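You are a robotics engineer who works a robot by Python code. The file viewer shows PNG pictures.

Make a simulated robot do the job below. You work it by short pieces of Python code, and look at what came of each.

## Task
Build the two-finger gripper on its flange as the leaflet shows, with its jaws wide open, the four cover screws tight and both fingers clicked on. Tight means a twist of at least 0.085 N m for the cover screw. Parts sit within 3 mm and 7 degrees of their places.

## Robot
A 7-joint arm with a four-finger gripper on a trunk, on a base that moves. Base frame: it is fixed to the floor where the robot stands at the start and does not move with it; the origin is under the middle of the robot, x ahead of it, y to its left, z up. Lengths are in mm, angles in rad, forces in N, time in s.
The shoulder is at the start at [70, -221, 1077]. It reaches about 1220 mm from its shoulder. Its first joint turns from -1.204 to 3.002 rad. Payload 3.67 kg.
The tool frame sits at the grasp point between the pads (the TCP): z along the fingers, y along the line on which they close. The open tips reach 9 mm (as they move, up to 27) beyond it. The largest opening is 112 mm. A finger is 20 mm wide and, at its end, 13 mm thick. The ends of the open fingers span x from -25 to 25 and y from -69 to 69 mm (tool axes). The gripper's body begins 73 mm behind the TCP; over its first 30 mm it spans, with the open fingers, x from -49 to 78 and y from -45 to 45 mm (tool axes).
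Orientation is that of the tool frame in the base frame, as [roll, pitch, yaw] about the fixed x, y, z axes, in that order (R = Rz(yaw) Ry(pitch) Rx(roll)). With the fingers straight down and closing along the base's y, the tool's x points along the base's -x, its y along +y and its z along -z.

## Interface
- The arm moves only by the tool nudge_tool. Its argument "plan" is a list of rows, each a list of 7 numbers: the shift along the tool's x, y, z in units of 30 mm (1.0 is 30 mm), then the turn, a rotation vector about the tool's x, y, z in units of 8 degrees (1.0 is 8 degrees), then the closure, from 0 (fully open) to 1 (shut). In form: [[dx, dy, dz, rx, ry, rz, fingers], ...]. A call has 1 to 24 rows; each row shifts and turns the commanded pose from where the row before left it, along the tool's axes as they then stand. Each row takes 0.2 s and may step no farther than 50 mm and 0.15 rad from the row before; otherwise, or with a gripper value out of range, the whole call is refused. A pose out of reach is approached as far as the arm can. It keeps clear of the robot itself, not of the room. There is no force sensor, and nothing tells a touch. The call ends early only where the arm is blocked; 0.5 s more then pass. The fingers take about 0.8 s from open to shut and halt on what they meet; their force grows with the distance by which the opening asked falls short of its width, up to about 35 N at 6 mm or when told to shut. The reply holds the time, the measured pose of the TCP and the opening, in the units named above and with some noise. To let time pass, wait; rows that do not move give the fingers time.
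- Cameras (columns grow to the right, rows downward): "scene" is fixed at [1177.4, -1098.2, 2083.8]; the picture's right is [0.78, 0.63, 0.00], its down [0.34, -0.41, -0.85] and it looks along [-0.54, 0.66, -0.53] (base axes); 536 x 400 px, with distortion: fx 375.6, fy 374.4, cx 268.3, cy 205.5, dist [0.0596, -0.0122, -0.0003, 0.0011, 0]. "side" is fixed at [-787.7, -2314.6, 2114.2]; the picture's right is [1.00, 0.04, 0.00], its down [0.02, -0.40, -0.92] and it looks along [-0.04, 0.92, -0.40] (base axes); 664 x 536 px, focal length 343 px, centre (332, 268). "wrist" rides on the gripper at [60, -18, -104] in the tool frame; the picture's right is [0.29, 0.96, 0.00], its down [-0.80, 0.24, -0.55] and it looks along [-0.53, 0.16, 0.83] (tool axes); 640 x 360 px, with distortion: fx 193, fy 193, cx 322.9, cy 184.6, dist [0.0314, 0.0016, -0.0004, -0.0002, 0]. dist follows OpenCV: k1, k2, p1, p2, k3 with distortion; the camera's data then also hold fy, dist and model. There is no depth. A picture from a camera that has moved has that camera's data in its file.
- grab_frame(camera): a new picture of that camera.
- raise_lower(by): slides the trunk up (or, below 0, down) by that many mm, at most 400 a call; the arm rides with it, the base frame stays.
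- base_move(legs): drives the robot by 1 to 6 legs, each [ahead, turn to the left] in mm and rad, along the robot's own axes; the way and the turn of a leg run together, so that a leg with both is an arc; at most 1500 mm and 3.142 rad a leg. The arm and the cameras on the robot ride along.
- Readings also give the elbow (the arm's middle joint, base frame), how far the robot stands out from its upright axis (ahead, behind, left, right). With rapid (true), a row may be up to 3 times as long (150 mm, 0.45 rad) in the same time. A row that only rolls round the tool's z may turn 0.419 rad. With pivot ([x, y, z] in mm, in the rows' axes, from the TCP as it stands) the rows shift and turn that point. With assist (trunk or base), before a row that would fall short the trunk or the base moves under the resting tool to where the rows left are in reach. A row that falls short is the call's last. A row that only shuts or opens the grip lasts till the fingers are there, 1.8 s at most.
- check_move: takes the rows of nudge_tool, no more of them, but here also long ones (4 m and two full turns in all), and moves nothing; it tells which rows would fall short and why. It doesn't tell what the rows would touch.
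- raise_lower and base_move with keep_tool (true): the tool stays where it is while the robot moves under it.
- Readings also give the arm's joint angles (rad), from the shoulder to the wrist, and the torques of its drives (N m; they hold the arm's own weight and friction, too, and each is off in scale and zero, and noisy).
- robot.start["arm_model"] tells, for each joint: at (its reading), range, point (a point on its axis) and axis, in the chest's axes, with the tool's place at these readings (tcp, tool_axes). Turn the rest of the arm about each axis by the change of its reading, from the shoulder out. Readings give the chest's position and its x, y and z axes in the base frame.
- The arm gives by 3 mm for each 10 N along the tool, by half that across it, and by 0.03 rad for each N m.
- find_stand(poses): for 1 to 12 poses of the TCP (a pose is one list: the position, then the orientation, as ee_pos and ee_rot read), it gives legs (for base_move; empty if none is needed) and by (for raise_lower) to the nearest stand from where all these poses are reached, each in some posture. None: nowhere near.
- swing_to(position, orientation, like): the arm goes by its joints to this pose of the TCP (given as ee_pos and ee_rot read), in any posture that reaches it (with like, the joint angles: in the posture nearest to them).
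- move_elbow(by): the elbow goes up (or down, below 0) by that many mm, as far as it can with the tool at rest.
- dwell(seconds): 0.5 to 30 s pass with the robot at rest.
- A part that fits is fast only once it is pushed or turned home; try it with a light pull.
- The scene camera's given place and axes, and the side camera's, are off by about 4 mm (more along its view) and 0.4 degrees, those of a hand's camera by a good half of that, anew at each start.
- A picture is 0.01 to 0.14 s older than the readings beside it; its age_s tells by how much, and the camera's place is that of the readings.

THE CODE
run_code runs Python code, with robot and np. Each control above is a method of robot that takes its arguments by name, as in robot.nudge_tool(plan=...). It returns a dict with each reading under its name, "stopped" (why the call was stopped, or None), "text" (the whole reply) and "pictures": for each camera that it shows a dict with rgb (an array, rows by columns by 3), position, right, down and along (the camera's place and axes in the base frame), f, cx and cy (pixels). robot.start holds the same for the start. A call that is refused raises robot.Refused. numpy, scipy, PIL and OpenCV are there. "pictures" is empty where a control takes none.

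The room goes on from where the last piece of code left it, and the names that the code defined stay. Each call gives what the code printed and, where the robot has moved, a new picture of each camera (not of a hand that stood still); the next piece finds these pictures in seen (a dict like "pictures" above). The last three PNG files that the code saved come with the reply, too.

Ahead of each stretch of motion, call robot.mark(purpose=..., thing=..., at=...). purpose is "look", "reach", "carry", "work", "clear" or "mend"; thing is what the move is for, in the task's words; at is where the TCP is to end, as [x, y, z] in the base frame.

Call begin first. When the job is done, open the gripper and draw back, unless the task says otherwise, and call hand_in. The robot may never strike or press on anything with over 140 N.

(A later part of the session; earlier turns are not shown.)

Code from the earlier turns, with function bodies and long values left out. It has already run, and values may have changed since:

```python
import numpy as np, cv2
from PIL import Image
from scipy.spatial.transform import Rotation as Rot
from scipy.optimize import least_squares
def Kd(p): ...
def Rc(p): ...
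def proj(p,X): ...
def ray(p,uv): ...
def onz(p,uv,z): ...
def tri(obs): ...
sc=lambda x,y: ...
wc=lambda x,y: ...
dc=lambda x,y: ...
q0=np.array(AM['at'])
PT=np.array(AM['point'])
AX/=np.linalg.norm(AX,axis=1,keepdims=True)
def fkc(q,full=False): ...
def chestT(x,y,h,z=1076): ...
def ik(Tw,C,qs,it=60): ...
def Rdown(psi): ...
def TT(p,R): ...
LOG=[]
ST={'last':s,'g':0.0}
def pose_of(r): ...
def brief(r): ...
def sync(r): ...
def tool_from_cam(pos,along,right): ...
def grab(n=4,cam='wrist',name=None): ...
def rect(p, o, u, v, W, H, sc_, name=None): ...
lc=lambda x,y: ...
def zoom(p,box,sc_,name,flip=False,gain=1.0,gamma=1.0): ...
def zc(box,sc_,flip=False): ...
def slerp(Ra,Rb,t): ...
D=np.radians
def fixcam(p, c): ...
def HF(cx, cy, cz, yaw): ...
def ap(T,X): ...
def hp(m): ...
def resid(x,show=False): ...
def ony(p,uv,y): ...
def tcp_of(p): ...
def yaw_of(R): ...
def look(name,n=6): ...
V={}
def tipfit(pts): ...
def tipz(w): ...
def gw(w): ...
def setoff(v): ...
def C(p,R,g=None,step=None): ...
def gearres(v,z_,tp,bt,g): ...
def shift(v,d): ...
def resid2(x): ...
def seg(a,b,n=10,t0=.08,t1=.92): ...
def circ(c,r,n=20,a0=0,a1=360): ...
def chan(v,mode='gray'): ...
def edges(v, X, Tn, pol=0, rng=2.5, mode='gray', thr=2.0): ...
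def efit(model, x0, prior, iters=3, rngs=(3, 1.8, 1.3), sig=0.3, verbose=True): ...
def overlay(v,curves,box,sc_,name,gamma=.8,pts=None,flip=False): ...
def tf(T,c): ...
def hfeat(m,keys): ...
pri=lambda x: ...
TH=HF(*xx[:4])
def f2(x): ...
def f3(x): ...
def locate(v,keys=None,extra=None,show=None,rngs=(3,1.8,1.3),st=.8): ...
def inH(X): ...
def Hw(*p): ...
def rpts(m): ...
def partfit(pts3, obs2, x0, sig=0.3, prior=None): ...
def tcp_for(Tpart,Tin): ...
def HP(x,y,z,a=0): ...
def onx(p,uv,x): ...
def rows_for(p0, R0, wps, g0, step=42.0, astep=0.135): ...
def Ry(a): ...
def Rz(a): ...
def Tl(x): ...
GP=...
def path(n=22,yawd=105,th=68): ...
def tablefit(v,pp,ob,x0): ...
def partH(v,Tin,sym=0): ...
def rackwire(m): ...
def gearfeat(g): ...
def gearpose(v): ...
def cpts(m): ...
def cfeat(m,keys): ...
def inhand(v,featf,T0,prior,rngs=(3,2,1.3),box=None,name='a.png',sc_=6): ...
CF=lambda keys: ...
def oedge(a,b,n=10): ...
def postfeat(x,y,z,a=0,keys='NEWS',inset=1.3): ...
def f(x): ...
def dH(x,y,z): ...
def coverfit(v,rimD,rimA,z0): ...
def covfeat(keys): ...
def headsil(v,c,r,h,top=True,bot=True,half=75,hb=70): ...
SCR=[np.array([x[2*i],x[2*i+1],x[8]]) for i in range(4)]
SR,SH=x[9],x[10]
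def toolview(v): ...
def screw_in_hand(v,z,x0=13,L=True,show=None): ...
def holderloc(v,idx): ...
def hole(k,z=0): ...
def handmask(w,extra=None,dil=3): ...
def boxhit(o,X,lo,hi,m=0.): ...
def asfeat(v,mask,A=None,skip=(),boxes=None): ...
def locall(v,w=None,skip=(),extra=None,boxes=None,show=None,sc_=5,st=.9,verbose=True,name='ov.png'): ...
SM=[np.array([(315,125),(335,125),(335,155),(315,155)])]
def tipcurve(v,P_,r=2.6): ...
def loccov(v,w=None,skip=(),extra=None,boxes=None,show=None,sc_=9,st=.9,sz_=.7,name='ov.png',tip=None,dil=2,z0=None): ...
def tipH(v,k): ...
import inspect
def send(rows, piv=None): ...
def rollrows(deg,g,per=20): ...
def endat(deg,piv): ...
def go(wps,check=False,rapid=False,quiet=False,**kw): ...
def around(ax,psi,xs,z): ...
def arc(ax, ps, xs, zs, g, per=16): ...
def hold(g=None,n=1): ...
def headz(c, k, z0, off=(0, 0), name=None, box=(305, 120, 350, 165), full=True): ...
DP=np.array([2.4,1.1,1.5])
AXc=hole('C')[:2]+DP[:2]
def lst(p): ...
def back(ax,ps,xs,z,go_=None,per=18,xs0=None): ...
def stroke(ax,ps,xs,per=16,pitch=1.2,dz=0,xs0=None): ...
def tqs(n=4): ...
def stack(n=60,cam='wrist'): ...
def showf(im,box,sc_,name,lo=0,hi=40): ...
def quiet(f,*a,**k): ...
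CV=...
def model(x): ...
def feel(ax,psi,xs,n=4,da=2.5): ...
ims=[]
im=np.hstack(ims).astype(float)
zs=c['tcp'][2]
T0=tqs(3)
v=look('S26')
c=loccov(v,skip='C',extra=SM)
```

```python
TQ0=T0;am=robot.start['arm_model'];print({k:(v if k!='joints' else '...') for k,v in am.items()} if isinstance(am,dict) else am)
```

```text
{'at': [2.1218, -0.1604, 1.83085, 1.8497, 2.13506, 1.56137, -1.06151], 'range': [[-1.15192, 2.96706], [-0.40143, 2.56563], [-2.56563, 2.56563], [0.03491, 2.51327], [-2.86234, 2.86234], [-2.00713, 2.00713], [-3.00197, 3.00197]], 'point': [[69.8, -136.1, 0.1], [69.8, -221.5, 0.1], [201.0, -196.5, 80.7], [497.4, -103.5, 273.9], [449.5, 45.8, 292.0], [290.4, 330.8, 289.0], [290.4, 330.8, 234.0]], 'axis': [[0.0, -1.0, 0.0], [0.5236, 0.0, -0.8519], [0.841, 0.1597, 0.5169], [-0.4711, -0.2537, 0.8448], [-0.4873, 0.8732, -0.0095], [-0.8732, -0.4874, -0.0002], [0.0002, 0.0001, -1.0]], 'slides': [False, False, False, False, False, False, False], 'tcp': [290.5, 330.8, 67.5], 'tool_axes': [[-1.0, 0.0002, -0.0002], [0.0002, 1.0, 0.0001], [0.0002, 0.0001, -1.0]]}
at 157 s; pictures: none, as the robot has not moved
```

```python
T0=np.eye(4);T0[:3,:3]=np.array(am['tool_axes']).T;T0[:3,3]=am['tcp']
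def chestT(r):
    T=np.eye(4);T[:3,:3]=np.array(r['chest axes']).T;T[:3,3]=r['chest position'];return T
r=LOG[-1];print((chestT(r)@fkc(np.array(r['joint angles'])))[:3,3],r['ee_pos'])
def Jt(q,pt):
    T,p,a=fkc(np.array(q),True);P_=T[:3,3]+T[:3,:3]@pt
    J=np.hstack([np.cross(a,(P_-p)/1000),a]);R=T[:3,:3];return np.hstack([J[:,:3]@R,J[:,3:]@R])  # 7 x 6, tool axes
print(Jt(r['joint angles'],[10.5,0,24]).round(3))
# gravity model from free readings: tau_i = s_i * sum(masses) + z_i ; linear in the links' first moments
def Ygrav(q):
    q=np.array(q);T=np.eye(4);Ts=[];pts=[];axs=[]
    for i in range(7):
        pts.append(T[:3,:3]@PT[i]+T[:3,3]);axs.append(T[:3,:3]@AX[i])
        R=Rot.from_rotvec(AX[i]*(q[i]-q0[i])).as_matrix();M=np.eye(4);M[:3,:3]=R;M[:3,3]=PT[i]-R@PT[i];T=T@M;Ts.append(T)
    Y=np.zeros((7,28));g=np.array([0,0,9.81])
    for j in range(7):
        o=Ts[j][:3,:3]@PT[j]+Ts[j][:3,3]
        for i in range(j+1):
            Y[i,4*j]=axs[i]@np.cross((o-pts[i])/1000,g)
            for k in range(3):Y[i,4*j+1+k]=axs[i]@np.cross(Ts[j][:3,k],g)
    return Y
L_=[x for x in LOG if 'joint torques' in x];print(len(L_))
free=[x for x in L_ if x['gripper_width']>12]
def fitg(S):
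    A=np.vstack([np.hstack([Ygrav(x['joint angles']),np.eye(7)]) for x in S]);b=np.concatenate([x['joint torques'] for x in S]);w=np.tile(1/np.array([.7,.5,.5,.5,.13,.13,.08]),len(S))
    so=least_squares(lambda p:np.r_[(A@p-b)*w,p*.01],np.zeros(35),loss='soft_l1');res=(b-A@so.x).reshape(-1,7);print('res sd',1.48*np.median(np.abs(res),0),'zero',so.x[28:]);return so.x
GPAR=fitg(free)
def dtau(x):return np.array(x['joint torques'])-np.hstack([Ygrav(x['joint angles']),np.eye(7)])@GPAR
def wrench(xs,pt):
    J=np.mean([Jt(x['joint angles'],pt) for x in xs],0);d=np.mean([dtau(x) for x in xs],0);sg=np.array([.8,.6,.5,.5,.14,.14,.08])/np.sqrt(len(xs))+np.array([.3,.2,.2,.2,.03,.03,.0])
    A=np.vstack([J/sg[:,None],np.diag([0,0,0,1/.06,1/.06,0])]);w=np.linalg.lstsq(A,np.r_[d/sg,np.zeros(6)],rcond=None)[0]
    print(len(xs),'F',w[:3].round(1),'M',w[3:].round(3),'sd',np.sqrt(np.diag(np.linalg.inv(A.T@A)))[[0,1,2,5]].round(3));return w
sel=lambda a,b:[x for x in L_ if a<=x['time_s']<=b]
for a,b in[(89.7,89.9),(94,94.3),(103,104),(112,114),(123,124),(126,127),(129,130),(138,141),(150,152.5),(152.8,153),(153.2,153.4),(153.7,153.9),(154.2,154.4),(155,157)]:
    print(a,end=' ');wrench(sel(a,b),[10.5,0,24])
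```

```text
[687.01 259.48 960.29] [686.2, 259.0, 960.3]
[[-0.04 -0.14 -0.53  0.96 -0.29  0.  ]
 [ 0.17 -0.12 -0.09 -0.23 -0.78  0.58]
 [-0.44  0.15 -0.29  0.27 -0.63 -0.73]
 [ 0.16  0.55  0.26 -0.61  0.48 -0.64]
 [-0.05  0.2   0.   -0.78 -0.2   0.59]
 [ 0.24  0.06 -0.01 -0.25  0.97 -0.  ]
 [ 0.    0.01  0.    0.    0.    1.  ]]
83
res sd [1.1  0.81 0.63 0.47 0.08 0.07 0.09] zero [28.5  -0.01 -6.82 -2.38  0.04 -0.21  0.17]
89.7 1 F [-0.9  1.   4.3] M [-0.   -0.   -0.03] sd [0.69 0.64 1.24 0.08]
94 1 F [2.6 1.9 0.4] M [ 0.01  0.01 -0.02] sd [0.71 0.66 1.31 0.08]
103 1 F [ 0.3 -2.7 -0.8] M [ 0.   -0.02 -0.15] sd [0.68 0.72 1.38 0.08]
112 1 F [ 0.5 -3.9 -5.1] M [-0.01 -0.02 -0.09] sd [0.68 0.72 1.38 0.08]
123 1 F [-2.9 -2.9  6.5] M [ 0.   -0.01 -0.05] sd [0.68 0.72 1.38 0.08]
126 1 F [-0.6 -0.2  0.3] M [0.   0.01 0.  ] sd [0.69 0.68 1.28 0.08]
129 1 F [-1.8 -1.2 -2.1] M [ 0.   -0.01  0.09] sd [0.68 0.7  1.34 0.08]
138 5 F [ 0.1 -3.3 -3.4] M [-0.04 -0.04 -0.04] sd [0.41 0.43 0.82 0.04]
150 5 F [-1.2 -3.5 -1.6] M [-0.03 -0.01  0.03] sd [0.41 0.44 0.83 0.04]
152.8 1 F [-0.8 -2.6 -8.8] M [-0.01 -0.   -0.03] sd [0.68 0.74 1.43 0.08]
153.2 1 F [  0.1  -3.7 -14.7] M [-0.01 -0.01  0.18] sd [0.68 0.74 1.43 0.08]
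153.7 1 F [ -0.   -3.6 -22.1] M [-0.02 -0.01  0.09] sd [0.68 0.74 1.43 0.08]
154.2 1 F [  0.3  -4.2 -24.1] M [-0.02 -0.01  0.01] sd [0.68 0.74 1.43 0.08]
155 4 F [0.4 0.2 0.3] M [-0.   -0.02 -0.03] sd [0.44 0.47 0.89 0.04]
at 157 s; pictures: none, as the robot has not moved
```

```python
zoom(V['S1'],(120,0,560,260),3,'a.png',gamma=.8)
zoom(V['S19'],(0,0,320,260),4,'b.png',gamma=.7)
print(type(GP),np.shape(GP),np.min(GP,0),np.max(GP,0))
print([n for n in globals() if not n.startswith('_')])
for n in V:print(n,V[n]['tcp'].round(0),round(yaw_of(V[n]['R'])),end=' | ')
```

```text
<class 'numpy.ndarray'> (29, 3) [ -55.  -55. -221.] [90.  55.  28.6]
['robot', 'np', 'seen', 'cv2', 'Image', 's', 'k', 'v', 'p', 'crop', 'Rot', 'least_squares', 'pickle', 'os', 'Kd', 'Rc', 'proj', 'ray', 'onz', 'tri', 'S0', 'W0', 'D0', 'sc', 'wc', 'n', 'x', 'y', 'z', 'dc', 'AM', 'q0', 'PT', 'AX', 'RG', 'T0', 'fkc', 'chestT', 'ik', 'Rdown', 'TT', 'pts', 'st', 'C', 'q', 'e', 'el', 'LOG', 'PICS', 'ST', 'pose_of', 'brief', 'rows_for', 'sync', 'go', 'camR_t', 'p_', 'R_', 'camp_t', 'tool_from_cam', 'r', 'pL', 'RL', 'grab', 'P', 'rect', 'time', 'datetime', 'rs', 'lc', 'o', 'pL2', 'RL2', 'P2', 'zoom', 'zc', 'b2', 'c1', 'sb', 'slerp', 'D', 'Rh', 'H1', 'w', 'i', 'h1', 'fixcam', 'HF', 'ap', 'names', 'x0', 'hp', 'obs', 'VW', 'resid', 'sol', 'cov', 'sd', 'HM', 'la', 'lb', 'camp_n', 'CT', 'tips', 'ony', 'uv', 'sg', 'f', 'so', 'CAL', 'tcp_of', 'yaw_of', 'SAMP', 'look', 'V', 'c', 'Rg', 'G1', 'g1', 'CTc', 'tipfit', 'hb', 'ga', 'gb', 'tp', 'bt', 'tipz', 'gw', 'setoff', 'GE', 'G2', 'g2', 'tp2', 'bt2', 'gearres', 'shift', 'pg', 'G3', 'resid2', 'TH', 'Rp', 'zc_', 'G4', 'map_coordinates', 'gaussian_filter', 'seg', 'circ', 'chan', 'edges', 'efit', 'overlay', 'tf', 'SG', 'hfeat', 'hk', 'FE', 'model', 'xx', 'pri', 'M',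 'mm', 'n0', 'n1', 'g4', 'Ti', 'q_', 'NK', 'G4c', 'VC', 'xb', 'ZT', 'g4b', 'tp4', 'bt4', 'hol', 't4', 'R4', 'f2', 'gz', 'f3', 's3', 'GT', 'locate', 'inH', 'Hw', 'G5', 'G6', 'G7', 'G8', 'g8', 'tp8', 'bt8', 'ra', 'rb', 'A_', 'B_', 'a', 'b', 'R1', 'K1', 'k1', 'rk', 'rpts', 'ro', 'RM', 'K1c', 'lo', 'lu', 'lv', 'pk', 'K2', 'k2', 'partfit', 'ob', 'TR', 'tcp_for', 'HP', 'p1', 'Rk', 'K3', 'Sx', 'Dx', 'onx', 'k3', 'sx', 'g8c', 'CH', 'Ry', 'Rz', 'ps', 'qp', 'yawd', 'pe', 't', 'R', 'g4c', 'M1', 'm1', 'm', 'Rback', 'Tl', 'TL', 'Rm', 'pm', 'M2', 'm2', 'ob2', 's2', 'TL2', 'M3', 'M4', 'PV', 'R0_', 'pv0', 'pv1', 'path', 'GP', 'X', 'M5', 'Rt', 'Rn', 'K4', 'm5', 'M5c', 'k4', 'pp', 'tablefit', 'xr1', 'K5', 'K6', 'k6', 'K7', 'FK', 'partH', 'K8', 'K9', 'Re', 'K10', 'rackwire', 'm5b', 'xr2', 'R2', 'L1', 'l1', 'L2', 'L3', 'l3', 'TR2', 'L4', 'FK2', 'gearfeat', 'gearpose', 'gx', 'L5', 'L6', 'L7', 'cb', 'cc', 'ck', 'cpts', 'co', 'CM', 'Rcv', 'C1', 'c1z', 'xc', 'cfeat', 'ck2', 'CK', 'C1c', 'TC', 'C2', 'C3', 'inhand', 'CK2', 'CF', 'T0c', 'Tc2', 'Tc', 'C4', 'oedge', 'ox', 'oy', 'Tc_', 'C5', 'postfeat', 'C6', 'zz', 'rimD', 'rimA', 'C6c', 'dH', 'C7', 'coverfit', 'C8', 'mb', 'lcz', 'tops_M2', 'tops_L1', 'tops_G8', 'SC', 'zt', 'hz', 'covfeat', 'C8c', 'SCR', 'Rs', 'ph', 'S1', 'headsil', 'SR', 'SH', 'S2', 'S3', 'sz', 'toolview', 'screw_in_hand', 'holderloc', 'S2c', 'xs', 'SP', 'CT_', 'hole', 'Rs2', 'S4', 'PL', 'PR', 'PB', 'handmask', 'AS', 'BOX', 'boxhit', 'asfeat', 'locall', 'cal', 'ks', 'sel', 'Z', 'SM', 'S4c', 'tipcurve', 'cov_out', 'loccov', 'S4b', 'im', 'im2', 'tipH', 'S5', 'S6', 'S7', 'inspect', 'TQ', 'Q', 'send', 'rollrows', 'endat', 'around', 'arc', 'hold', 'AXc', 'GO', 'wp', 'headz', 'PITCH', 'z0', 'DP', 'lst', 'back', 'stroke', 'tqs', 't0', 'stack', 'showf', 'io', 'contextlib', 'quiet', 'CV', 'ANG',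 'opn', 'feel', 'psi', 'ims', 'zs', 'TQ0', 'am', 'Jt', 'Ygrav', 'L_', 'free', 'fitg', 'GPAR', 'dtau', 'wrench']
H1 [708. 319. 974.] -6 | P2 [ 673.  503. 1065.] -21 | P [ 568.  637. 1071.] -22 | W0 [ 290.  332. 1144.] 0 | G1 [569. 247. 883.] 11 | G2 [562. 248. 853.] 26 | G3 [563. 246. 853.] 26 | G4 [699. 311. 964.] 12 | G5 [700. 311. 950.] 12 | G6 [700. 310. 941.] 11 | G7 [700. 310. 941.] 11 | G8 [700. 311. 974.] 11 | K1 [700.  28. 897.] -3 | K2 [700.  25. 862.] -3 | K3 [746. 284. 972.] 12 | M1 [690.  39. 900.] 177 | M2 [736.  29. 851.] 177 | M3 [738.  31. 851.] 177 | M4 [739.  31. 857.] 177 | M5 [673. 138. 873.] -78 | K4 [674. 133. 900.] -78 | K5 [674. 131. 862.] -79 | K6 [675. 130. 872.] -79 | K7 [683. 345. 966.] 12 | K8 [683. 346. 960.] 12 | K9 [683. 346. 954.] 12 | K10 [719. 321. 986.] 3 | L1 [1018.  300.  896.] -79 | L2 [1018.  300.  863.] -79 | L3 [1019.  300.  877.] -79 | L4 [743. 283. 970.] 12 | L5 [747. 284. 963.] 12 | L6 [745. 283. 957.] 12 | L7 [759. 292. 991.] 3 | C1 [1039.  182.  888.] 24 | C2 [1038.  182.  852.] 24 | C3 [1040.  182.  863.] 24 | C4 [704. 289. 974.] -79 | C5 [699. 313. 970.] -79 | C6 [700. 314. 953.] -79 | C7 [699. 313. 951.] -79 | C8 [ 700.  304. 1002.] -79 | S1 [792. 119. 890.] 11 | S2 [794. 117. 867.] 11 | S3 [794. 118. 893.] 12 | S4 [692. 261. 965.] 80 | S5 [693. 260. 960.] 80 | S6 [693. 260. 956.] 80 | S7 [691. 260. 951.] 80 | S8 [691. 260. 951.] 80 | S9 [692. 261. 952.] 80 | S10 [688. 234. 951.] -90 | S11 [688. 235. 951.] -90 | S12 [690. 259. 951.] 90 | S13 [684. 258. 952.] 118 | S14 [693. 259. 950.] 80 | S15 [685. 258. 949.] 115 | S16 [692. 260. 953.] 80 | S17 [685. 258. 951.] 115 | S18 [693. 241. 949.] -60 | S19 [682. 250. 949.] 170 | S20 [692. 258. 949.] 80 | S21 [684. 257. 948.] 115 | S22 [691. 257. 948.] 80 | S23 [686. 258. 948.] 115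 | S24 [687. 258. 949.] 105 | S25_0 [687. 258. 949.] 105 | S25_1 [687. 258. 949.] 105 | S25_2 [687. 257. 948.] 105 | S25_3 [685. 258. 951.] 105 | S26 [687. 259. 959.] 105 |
at 157 s; pictures: a.png, b.png
```

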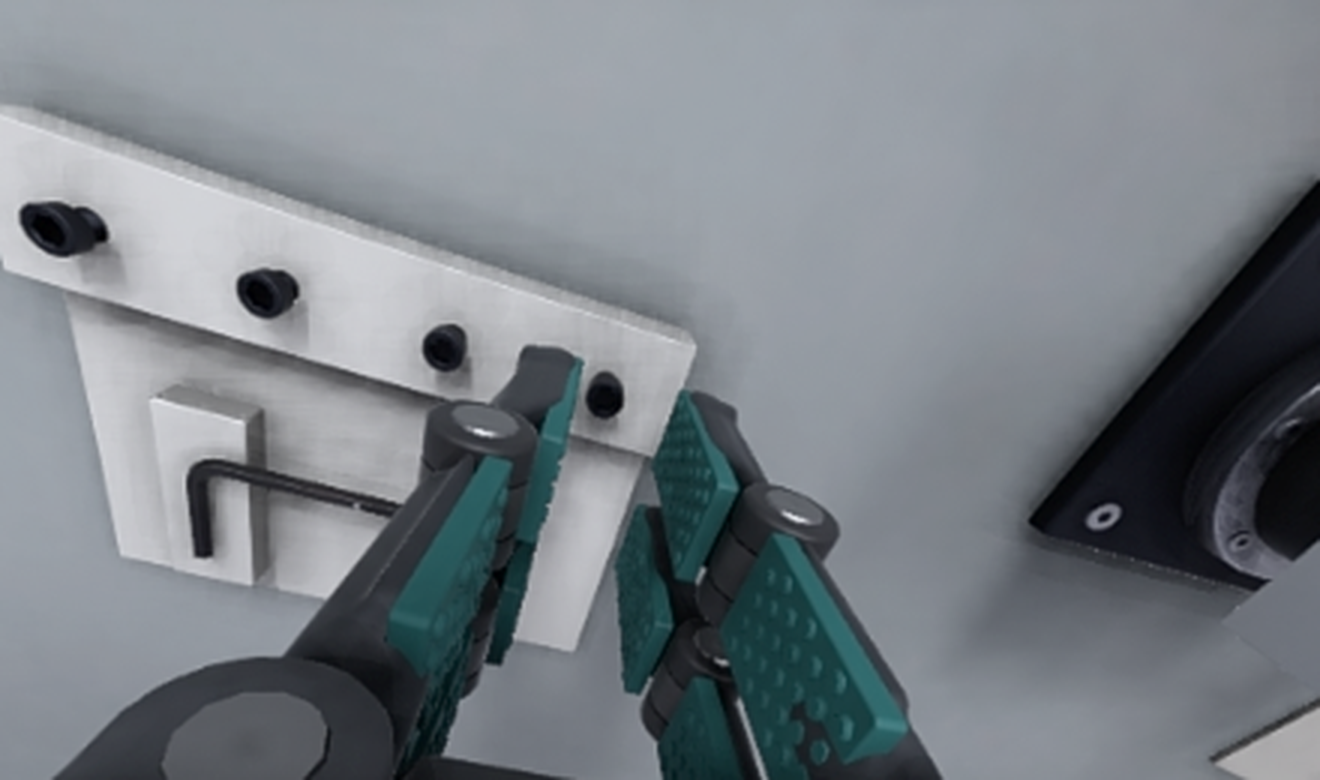

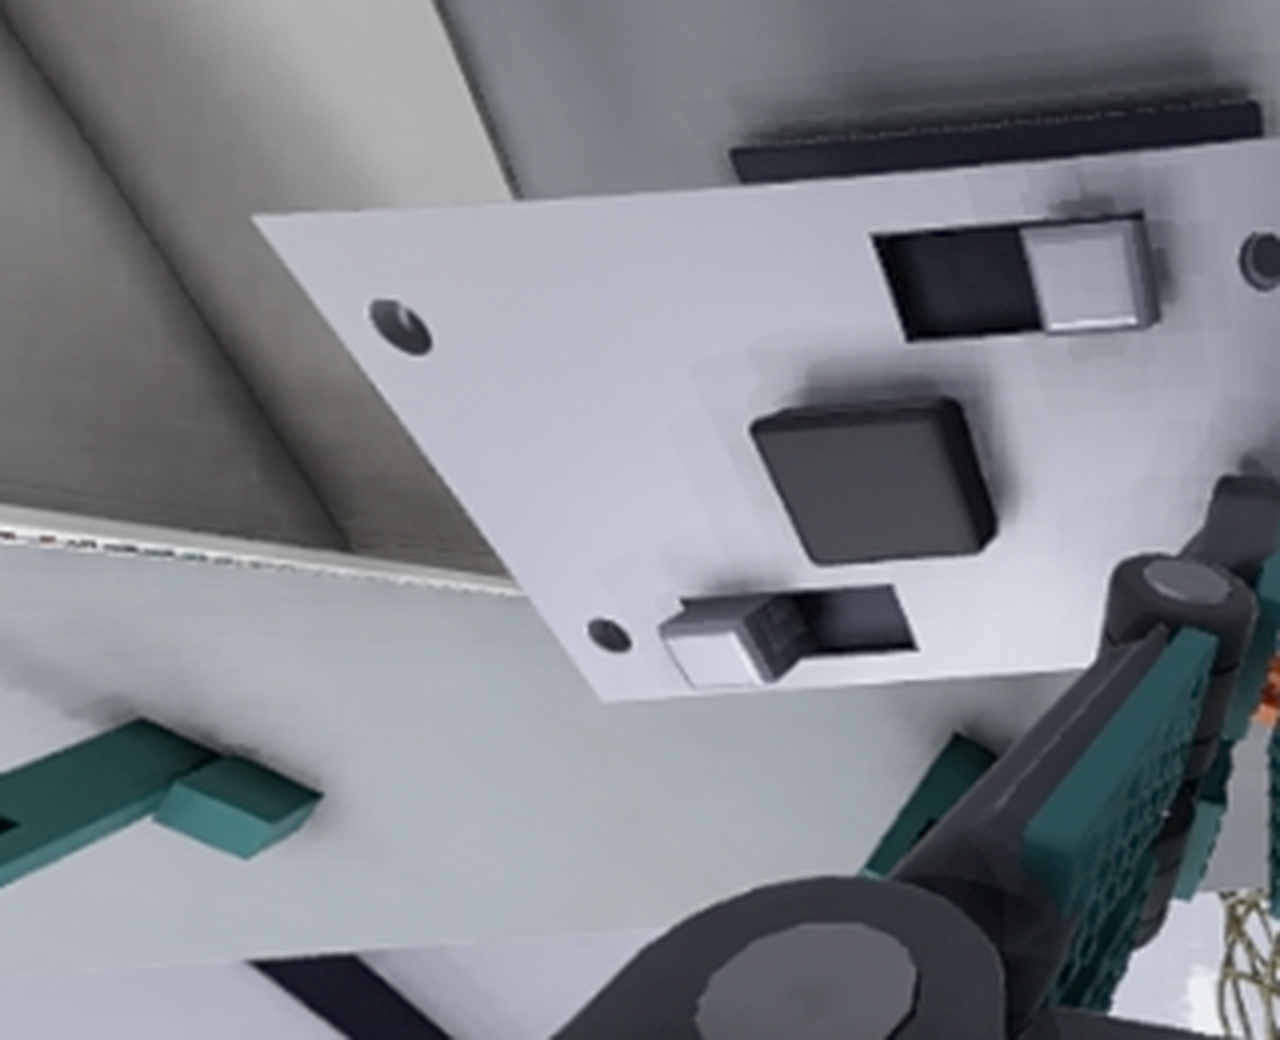

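```python
E0,E1=np.array([620,431,828.]),np.array([750,433,1092.])
EL=E0+np.linspace(0,1,45)[:,None]*(E1-E0)
ims=[]
for n in['S19','K7','G8','K10','L7','P2']:
    c=CV.get(n,V[n]);ok=(EL-c['position'])@Rc(c)[2]>15
    overlay(c,[EL[ok]],(0,0,640,360),1.25,'tmp.png',gamma=.8);ims.append(np.array(Image.open('tmp.png')))
Image.fromarray(np.vstack([np.hstack(ims[i:i+2]) for i in(0,2,4)])).save('a.png')
import os;os.remove('tmp.png')
for k,xs,pr in[('D',21.5,(-207,-311)),('A',-10,(-165,-320))]:
    ax=hole(k)[:2]+DP[:2]
    wp=[(*around(ax,pr[0],xs,985),None)]+arc(ax,pr,(xs,xs),(953,953),None,per=12)
    rows,_,_,_=rows_for(ST['p'],ST['R'],wp,ST['g'],step=400,astep=1.)
    print(k,len(rows),robot.check_move(plan=rows)['text'])
```

```text
D 10 would fall short: row 9, 10 (row 9: joint 5, 7 at its end (1 is at the shoulder); short by 2.0 mm and 0.244 rad; another posture of the arm reaches the last pose; with assist the robot looks for a place from which the rows are in reach)
A 15 would fall short: row 13, 14, 15 (row 13: joint 5, 7 at its end (1 is at the shoulder); short by 3.0 mm and 0.122 rad; another posture of the arm reaches the last pose; with assist the robot looks for a place from which the rows are in reach)
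at 157 s; pictures: scene, wrist, side, a.png
```

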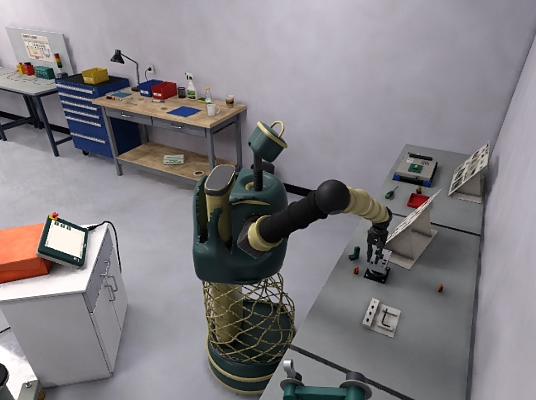

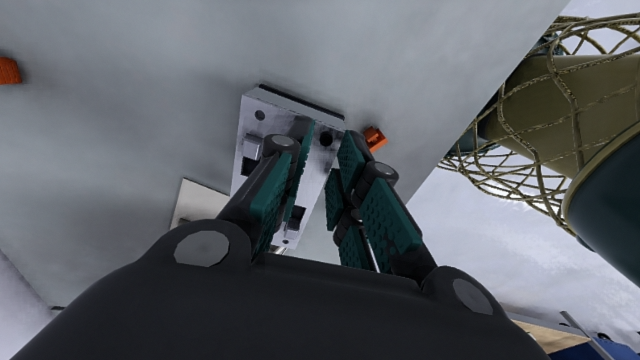

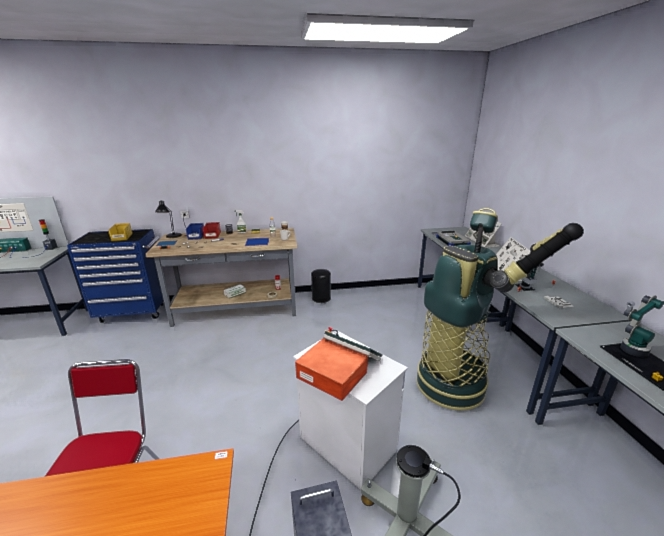

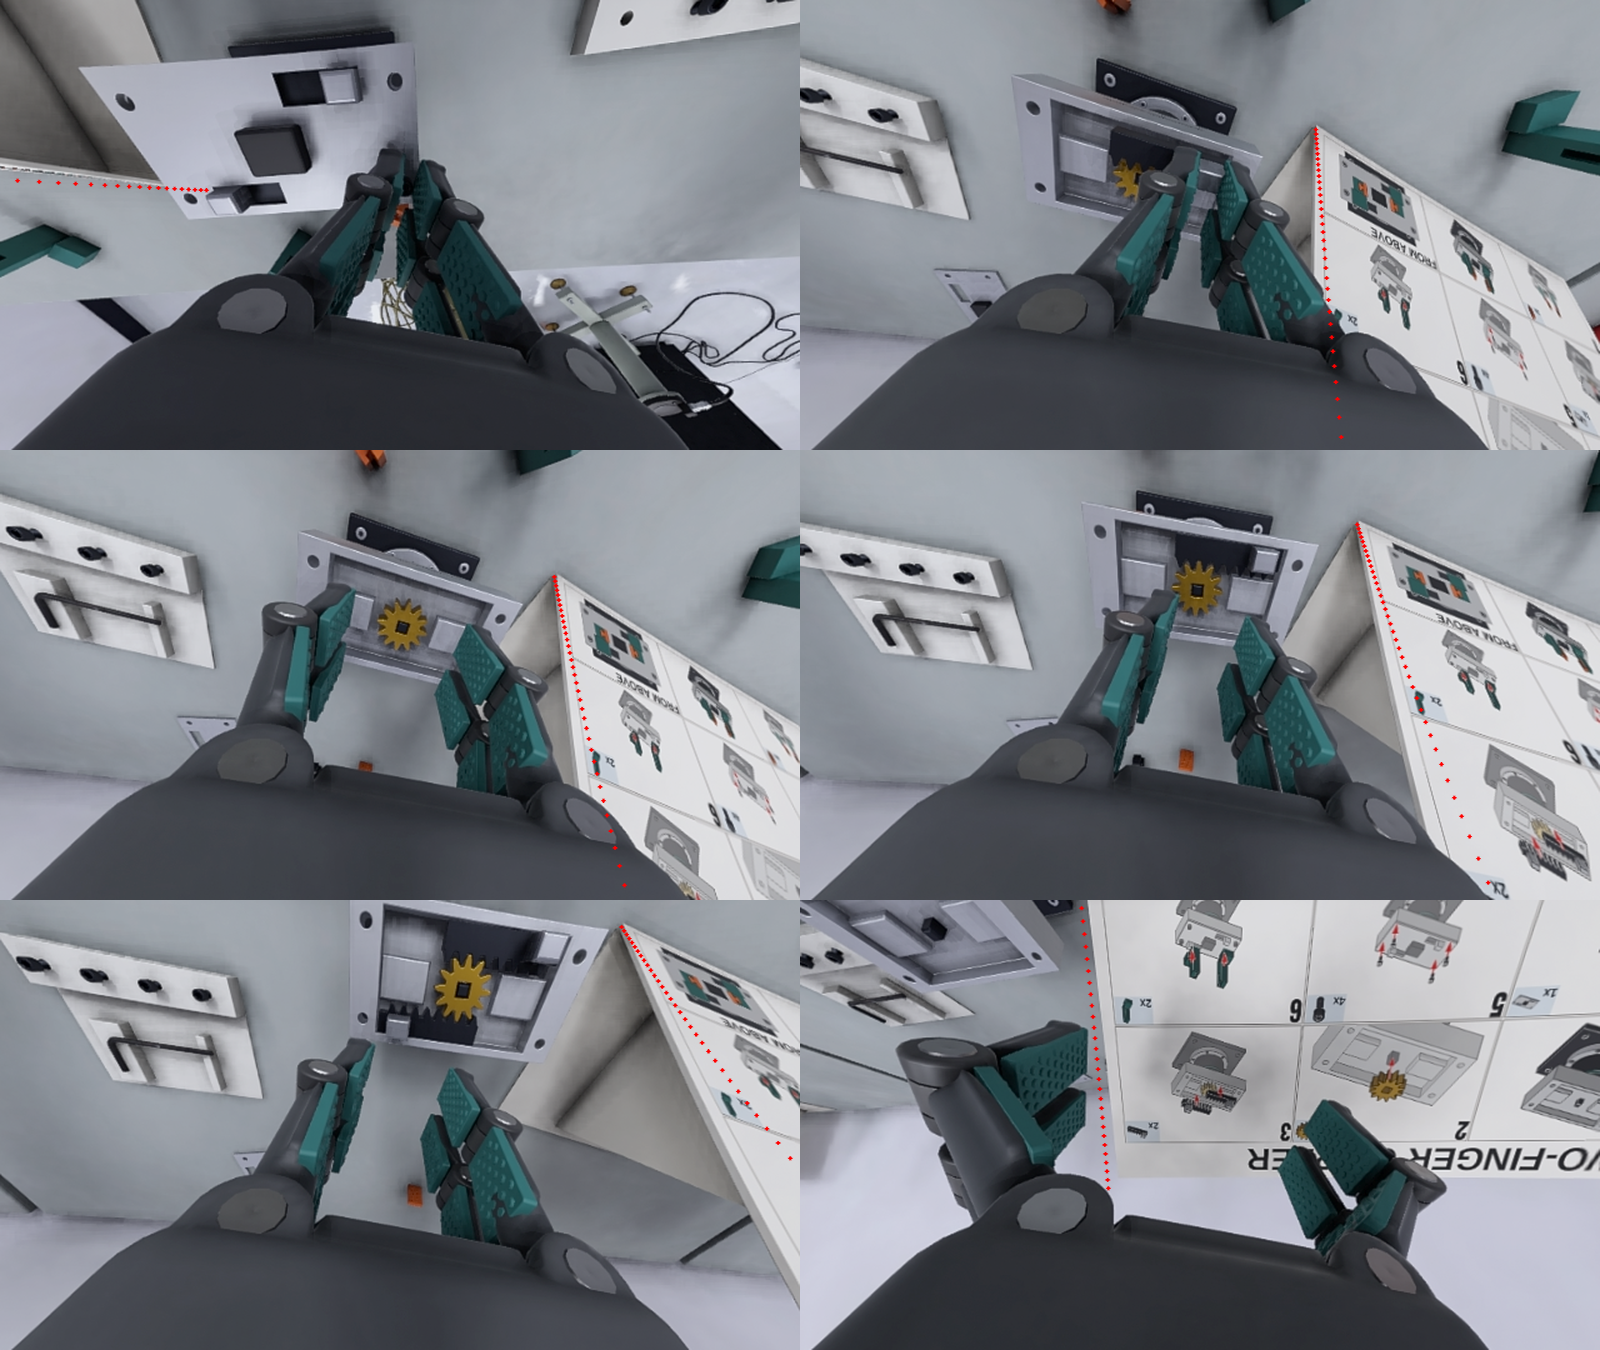

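```python
OB={'L7':[(497.6,21.6),(640,320)],'K10':[(445.6,58.4),(530,344)],'G8':[(442.4,100),(457.6,248)],'K7':[(412.8,101.6),(410.4,208)],'S19':[(0,133.6),(132,148)],'P2':[(230.4,0),(252,222)]}
def rayd(c,uv):
    r=ray(c,uv);r=r[-1] if isinstance(r,tuple) else r;return np.ravel(r)/np.linalg.norm(r)
def f(x):
    o=np.array([x[0],x[1],831]);d=np.array([x[2],x[3],1]);out=[]
    for n,us in OB.items():
        c=CV.get(n,V[n]);nn=np.cross(d,o-c['position']);nn/=np.linalg.norm(nn)
        out+=[193*(nn@rayd(c,u)) for u in us]
    return out
so=least_squares(f,[621,431,.55,0],x_scale=[1,1,.01,.01]);print(so.x,np.round(so.fun,1))
LE=so.x
def ledge(z):z=np.atleast_1d(z)*1.;return np.c_[LE[0]+LE[2]*(z-831),LE[1]+LE[3]*(z-831),z]
EL=ledge(np.linspace(828,1090,45));print(EL[[0,20,33,-1]])
ims=[]
for n in['S19','K7','G8','K10','L7','P2']:
    c=CV.get(n,V[n]);ok=(EL-c['position'])@Rc(c)[2]>15
    overlay(c,[EL[ok]],(0,0,640,360),1.25,'a.png',gamma=.8);ims.append(np.array(Image.open('a.png')))
Image.fromarray(np.vstack([np.hstack(ims[i:i+2]) for i in(0,2,4)])).save('a.png')
s=grab(4,'scene');overlay(s,[EL[::4]],(350,170,460,300),8,'b.png',gamma=.7)
```

```text
[622.21 432.11   0.56   0.01] [ 0.3 -4.2  0.2  5.7 -0.2 -2.2  0.4 -1.7  1.3  0.6  1.1 -1.1]
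[[ 620.52  432.08  828.  ]
 [ 687.35  433.16  947.09]
 [ 730.79  433.85 1024.5 ]
 [ 767.54  434.44 1090.  ]]
at 157 s; pictures: a.png, b.png
```

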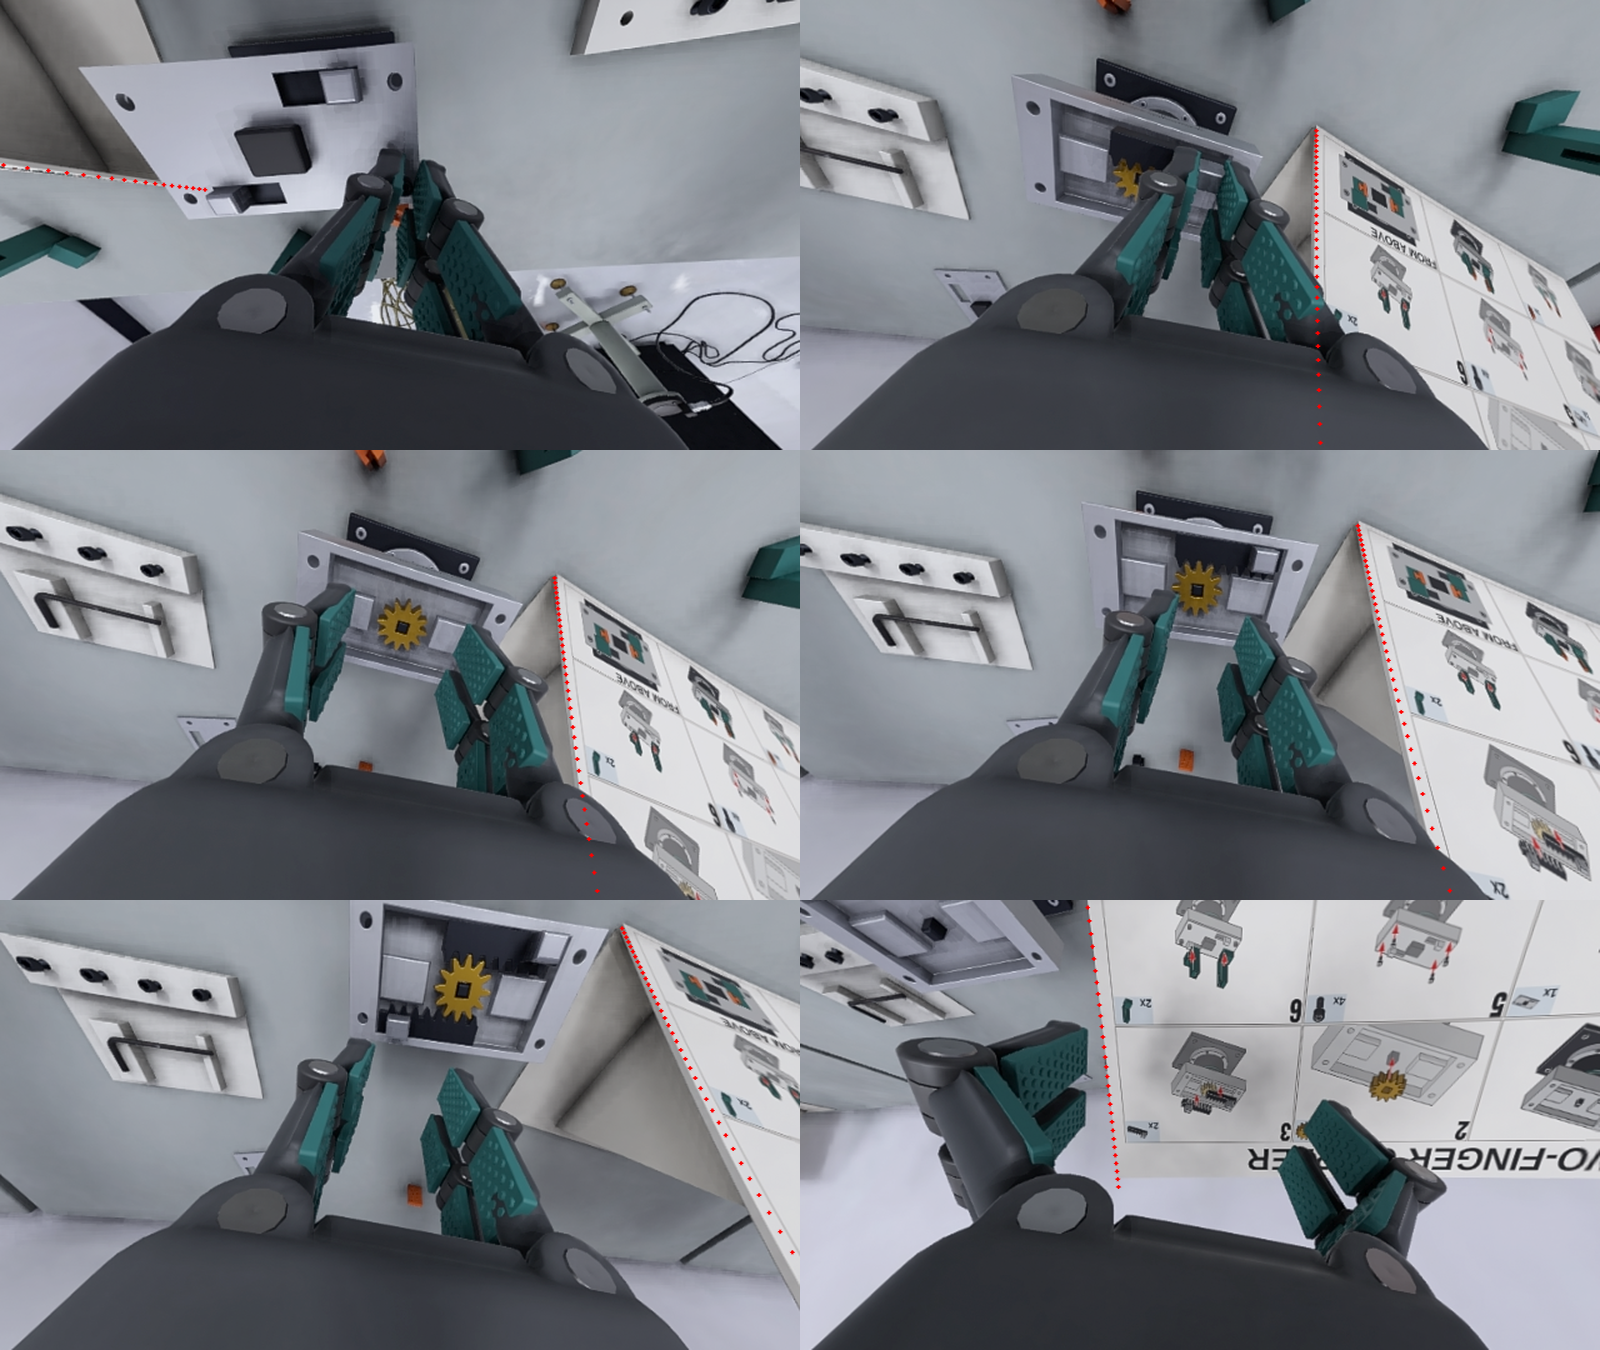

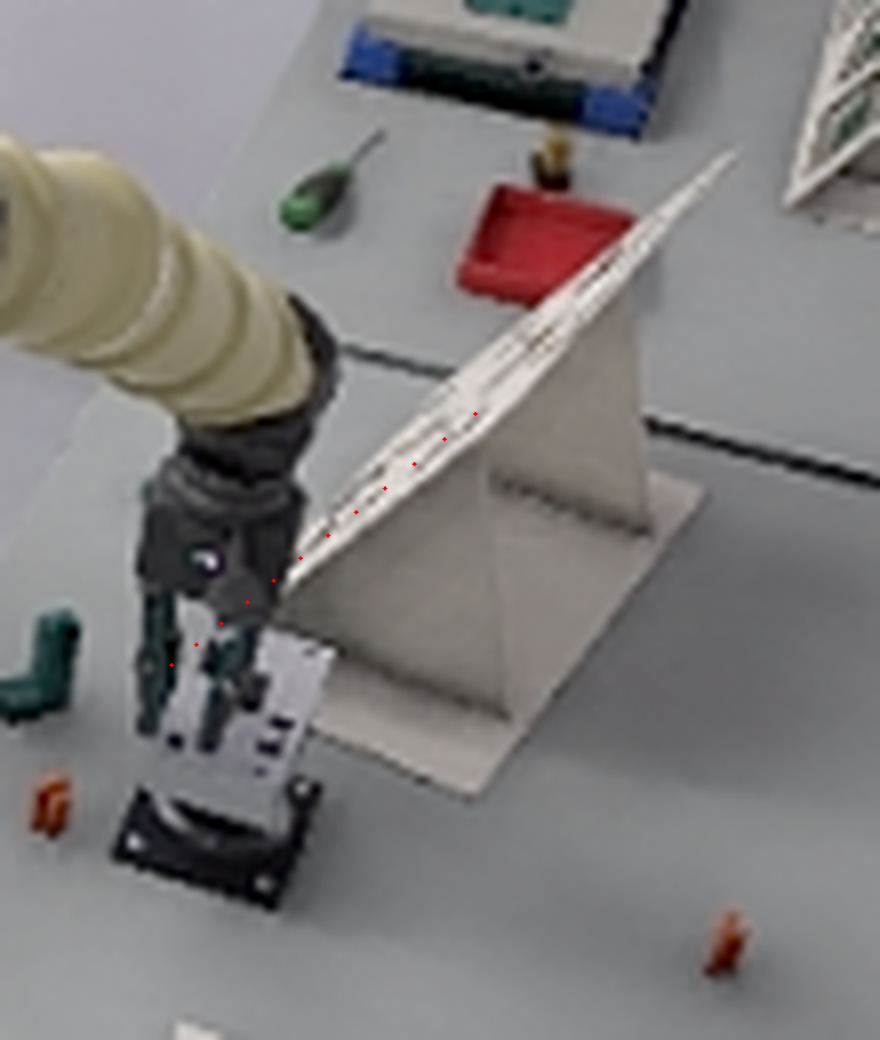

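```python
ims=[]
for n in['S1','L7','S3']:
    im=rect(V[n],(760,150,838),(1,0,0),(0,-1,0),170,200,3).copy();ims.append(im)
Image.fromarray(np.hstack(ims)).save('a.png')
# support top corners
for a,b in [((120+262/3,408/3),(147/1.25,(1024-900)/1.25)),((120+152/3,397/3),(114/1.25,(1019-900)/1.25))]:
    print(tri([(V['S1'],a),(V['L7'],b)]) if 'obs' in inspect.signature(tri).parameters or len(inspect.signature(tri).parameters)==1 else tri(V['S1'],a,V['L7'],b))
```

```text
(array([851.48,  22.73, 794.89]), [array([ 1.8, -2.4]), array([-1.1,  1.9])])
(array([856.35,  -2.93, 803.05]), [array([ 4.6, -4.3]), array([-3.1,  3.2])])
at 157 s; pictures: a.png
```

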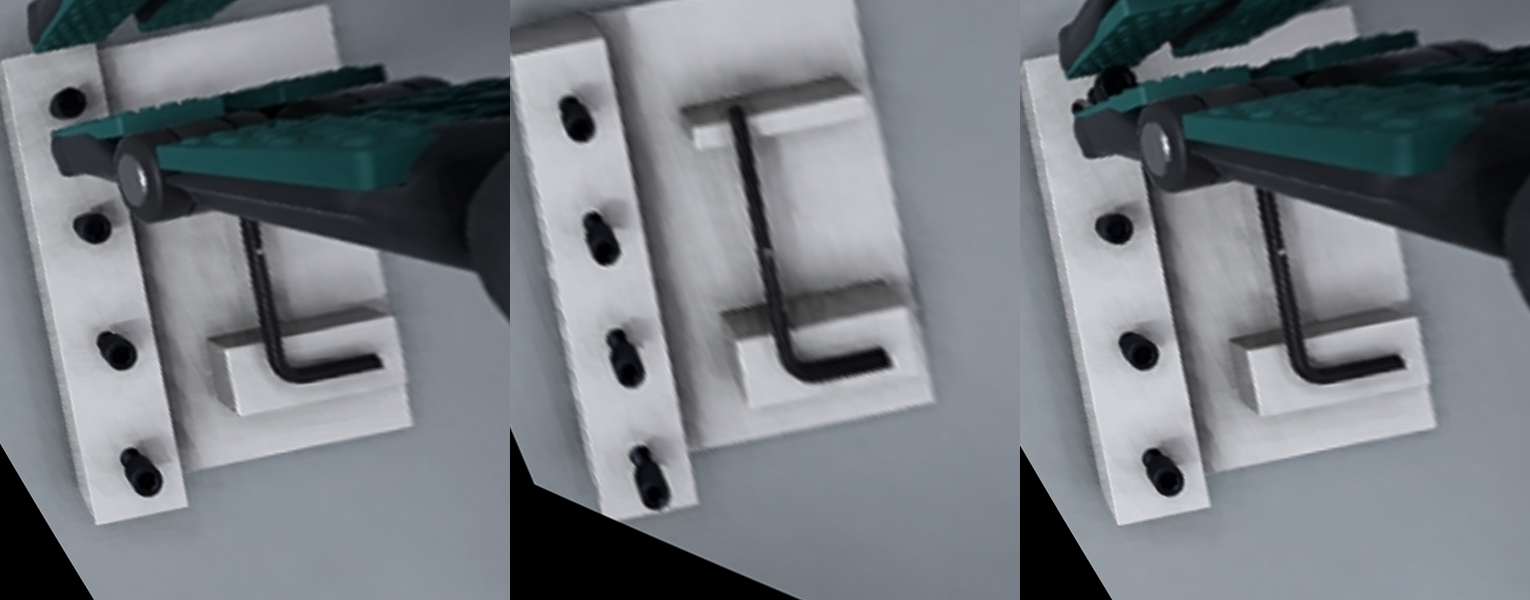

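```python
def flow(pts,psis,g,n):
    # smooth path through pts, n rows, yaw running evenly
    from scipy.interpolate import PchipInterpolator as PI
    pts=np.array([ST['p']]+list(pts),float);s=np.r_[0,np.cumsum(np.linalg.norm(np.diff(pts,axis=0),axis=1)**.75)];s/=s[-1]
    F=PI(s,pts);return [(F(t),Rdown(D(psis[0]+(psis[1]-psis[0])*t)),g) for t in np.arange(1,n+1)/n]
XS=21.5
pg,Rg_=around(SCR[1][:2]+DP[:2],5,XS,848.44+21.5+DP[2]+20)
wp=flow([[695,245,976],[745,165,965],pg+[0,8,18],pg],(-255,5),gw(21),13)
print([lst(w[0]) for w in wp])
go(wp,check=True,astep=.42,step=60)
robot.mark(purpose='reach',thing='cover screw',at=lst(pg-DP-[0,0,20]))
r=go(wp,rapid=True,astep=.42,step=60)
v=look('B1');c=holderloc(v,[1,2,3]);print('screw in tool',c['R'].T@(SCR[1]-c['tcp']),'tcp-cmd',c['tcp']-ST['p'])
overlay(c,[circ(SCR[i],SR,16)[0] for i in(1,2,3)],(160,60,400,190),5,'a.png')
```

```text
[[692.0, 250.5, 973.3], [698.2, 239.2, 975.8], [707.4, 223.4, 974.6], [718.7, 204.7, 972.3], [731.0, 185.4, 969.2], [743.2, 167.5, 965.6], [756.3, 151.1, 960.4], [772.3, 134.1, 951.8], [788.5, 117.6, 941.0], [802.2, 102.8, 928.8], [810.7, 91.0, 916.4], [812.2, 82.9, 904.4], [812.2, 77.9, 891.4]]
13 every row is in reach
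13 rows; err [-0.97 -0.15 -0.54] rot err [0.14 0.07 0.19]
t 159.7 pos [811.2  77.7 890.9] rot [3.139, -0.001, -3.051] w 21.0 stop None q [2.175, 1.103, 0.925, 2.112, 1.749, 1.354, -1.778] tq [47.13, -14.79, 10.07, -7.25, -0.05, -0.27, 0.22]
B1 cam-tcp [811.69  76.26 890.2 ] yaw 5.07 tilt [-0.05  0.12] | -read [ 0.49 -1.44 -0.7 ] | -cmd [-0.49 -1.59 -1.24]
corr [-1.85  0.68  0.62] tcp [809.73  77.01 890.78]
screw in tool [21.41 -0.37 42.37] tcp-cmd [-2.45 -0.84 -0.66]
at 160 s; pictures: scene, wrist, side, a.png
```

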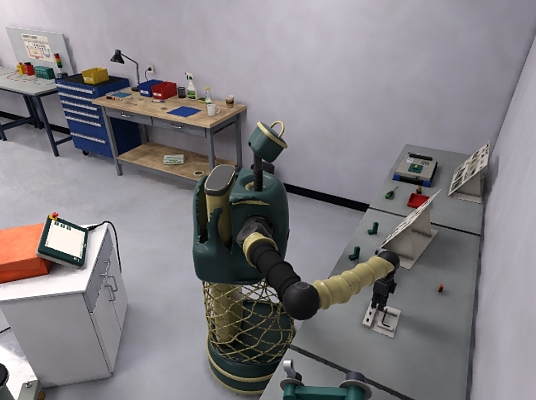

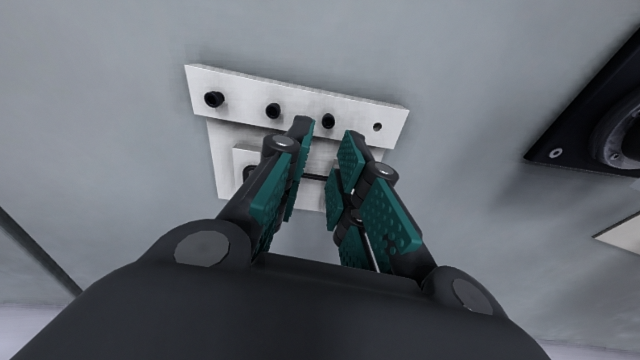

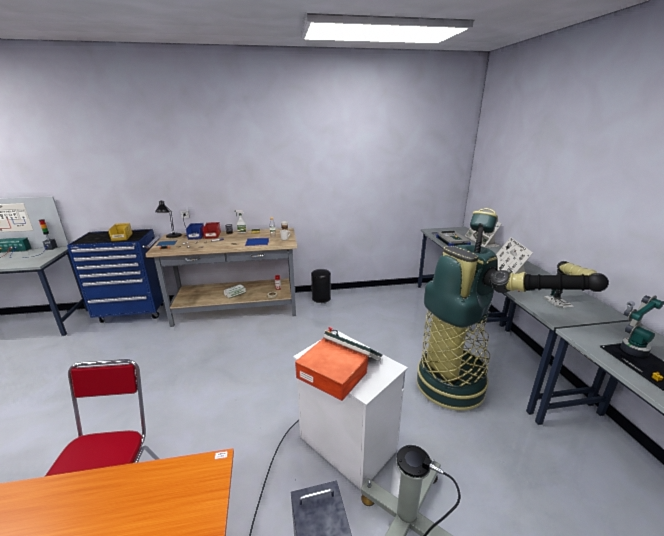

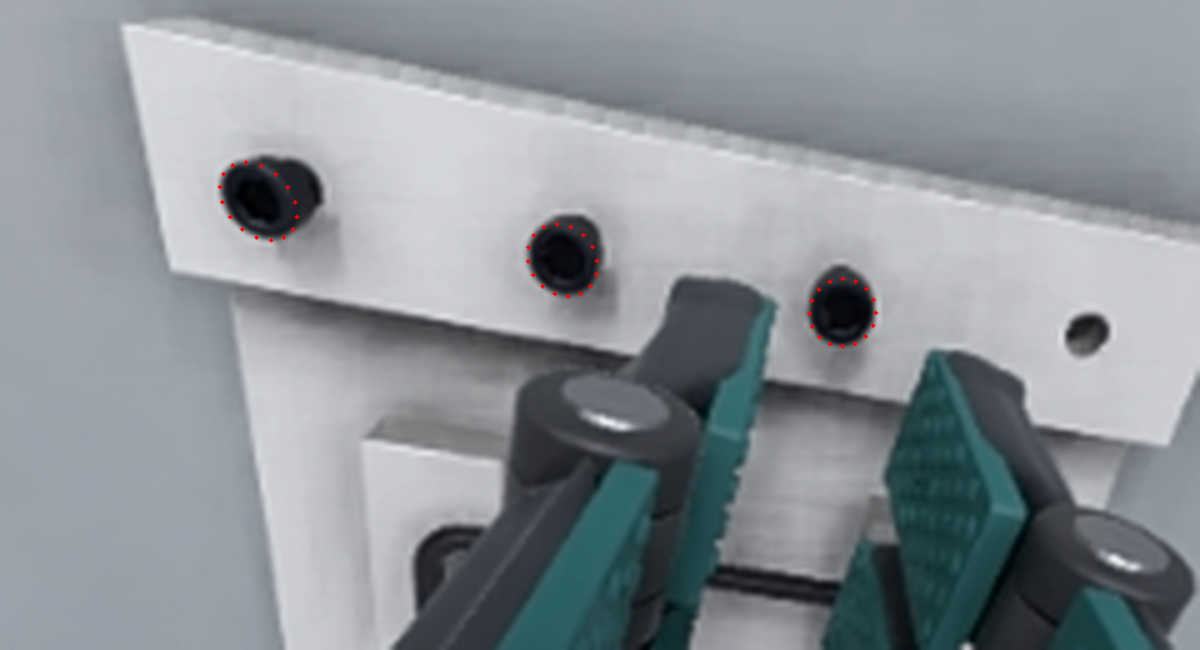

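```python
robot.mark(purpose='reach',thing='cover screw',at=lst(c['tcp']-[0,0,21]))
r=go([(ST['p']+ST['R']@[.4,-.3,0]-[0,0,20.6],None,None)])
v=look('B2');c=holderloc(v,[1,2,3]);st_=c['R'].T@(SCR[1]-c['tcp']);print('screw in tool',st_,'tcp-cmd',c['tcp']-ST['p'])
if 19.5<st_[0]<22.3 and abs(st_[1])<1.3 and 19.8<st_[2]<22.4:
    r=go(hold(1.0,2))
    robot.mark(purpose='carry',thing='cover screw',at=lst(hole('B',33)))
    r=go([(ST['p']+[0,0,24],None,None,14)])
    v=look('B3');x=screw_in_hand(v,st_[2],st_[0],L=False)
    zoom(v,(305,105,350,150),18,'a.png',gamma=.6)
```

```text
1 rows; err [-1.6   0.18 -2.04] rot err [ 0.09  0.06 -0.21]
t 160.3 pos [810.2  77.7 868.8] rot [3.14, -0.001, -3.058] w 21.0 stop None q [2.15, 1.101, 0.908, 2.115, 1.721, 1.325, -1.768] tq [48.03, -13.61, 10.42, -6.83, 0.01, -0.33, 0.13]
B2 cam-tcp [809.96  77.03 868.37] yaw 4.86 tilt [-0.05  0.06] | -read [-0.24 -0.67 -0.43] | -cmd [-1.83 -0.49 -2.47]
corr [-0.94 -0.85  1.14] tcp [808.99  76.1  869.47]
screw in tool [20.64  0.53 21.05] tcp-cmd [-2.81 -1.42 -1.37]
2 rows; err [-1.4   0.18 -1.84] rot err [ 0.2   0.07 -0.21]
t 161.0 pos [810.4  77.7 869. ] rot [3.138, -0.001, -3.058] w 10.2 stop None q [2.152, 1.101, 0.908, 2.115, 1.721, 1.326, -1.768] tq [47.97, -13.87, 9.89, -6.17, -0.13, -0.27, 0.19]
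2 rows; err [-1.4   0.48 -1.84] rot err [ 0.2   0.07 -0.21]
t 161.8 pos [810.4  78.  893. ] rot [3.138, -0.001, -3.058] w 10.2 stop None q [2.166, 1.107, 0.941, 2.114, 1.749, 1.365, -1.772] tq [47.4, -14.7, 10.21, -7.88, 0.0, -0.18, 0.07]
B3 cam-tcp [808.56  77.7  892.66] yaw 4.88 tilt [-0.22  0.2 ] | -read [-1.84 -0.3  -0.34] | -cmd [-3.24  0.19 -2.18]
per feature mean px [(0.02, 9)]
screw in tool [20.86  0.05 43.05] [ 0.08  0.09 10.  ]
at 162 s; pictures: scene, wrist, side, a.png
```

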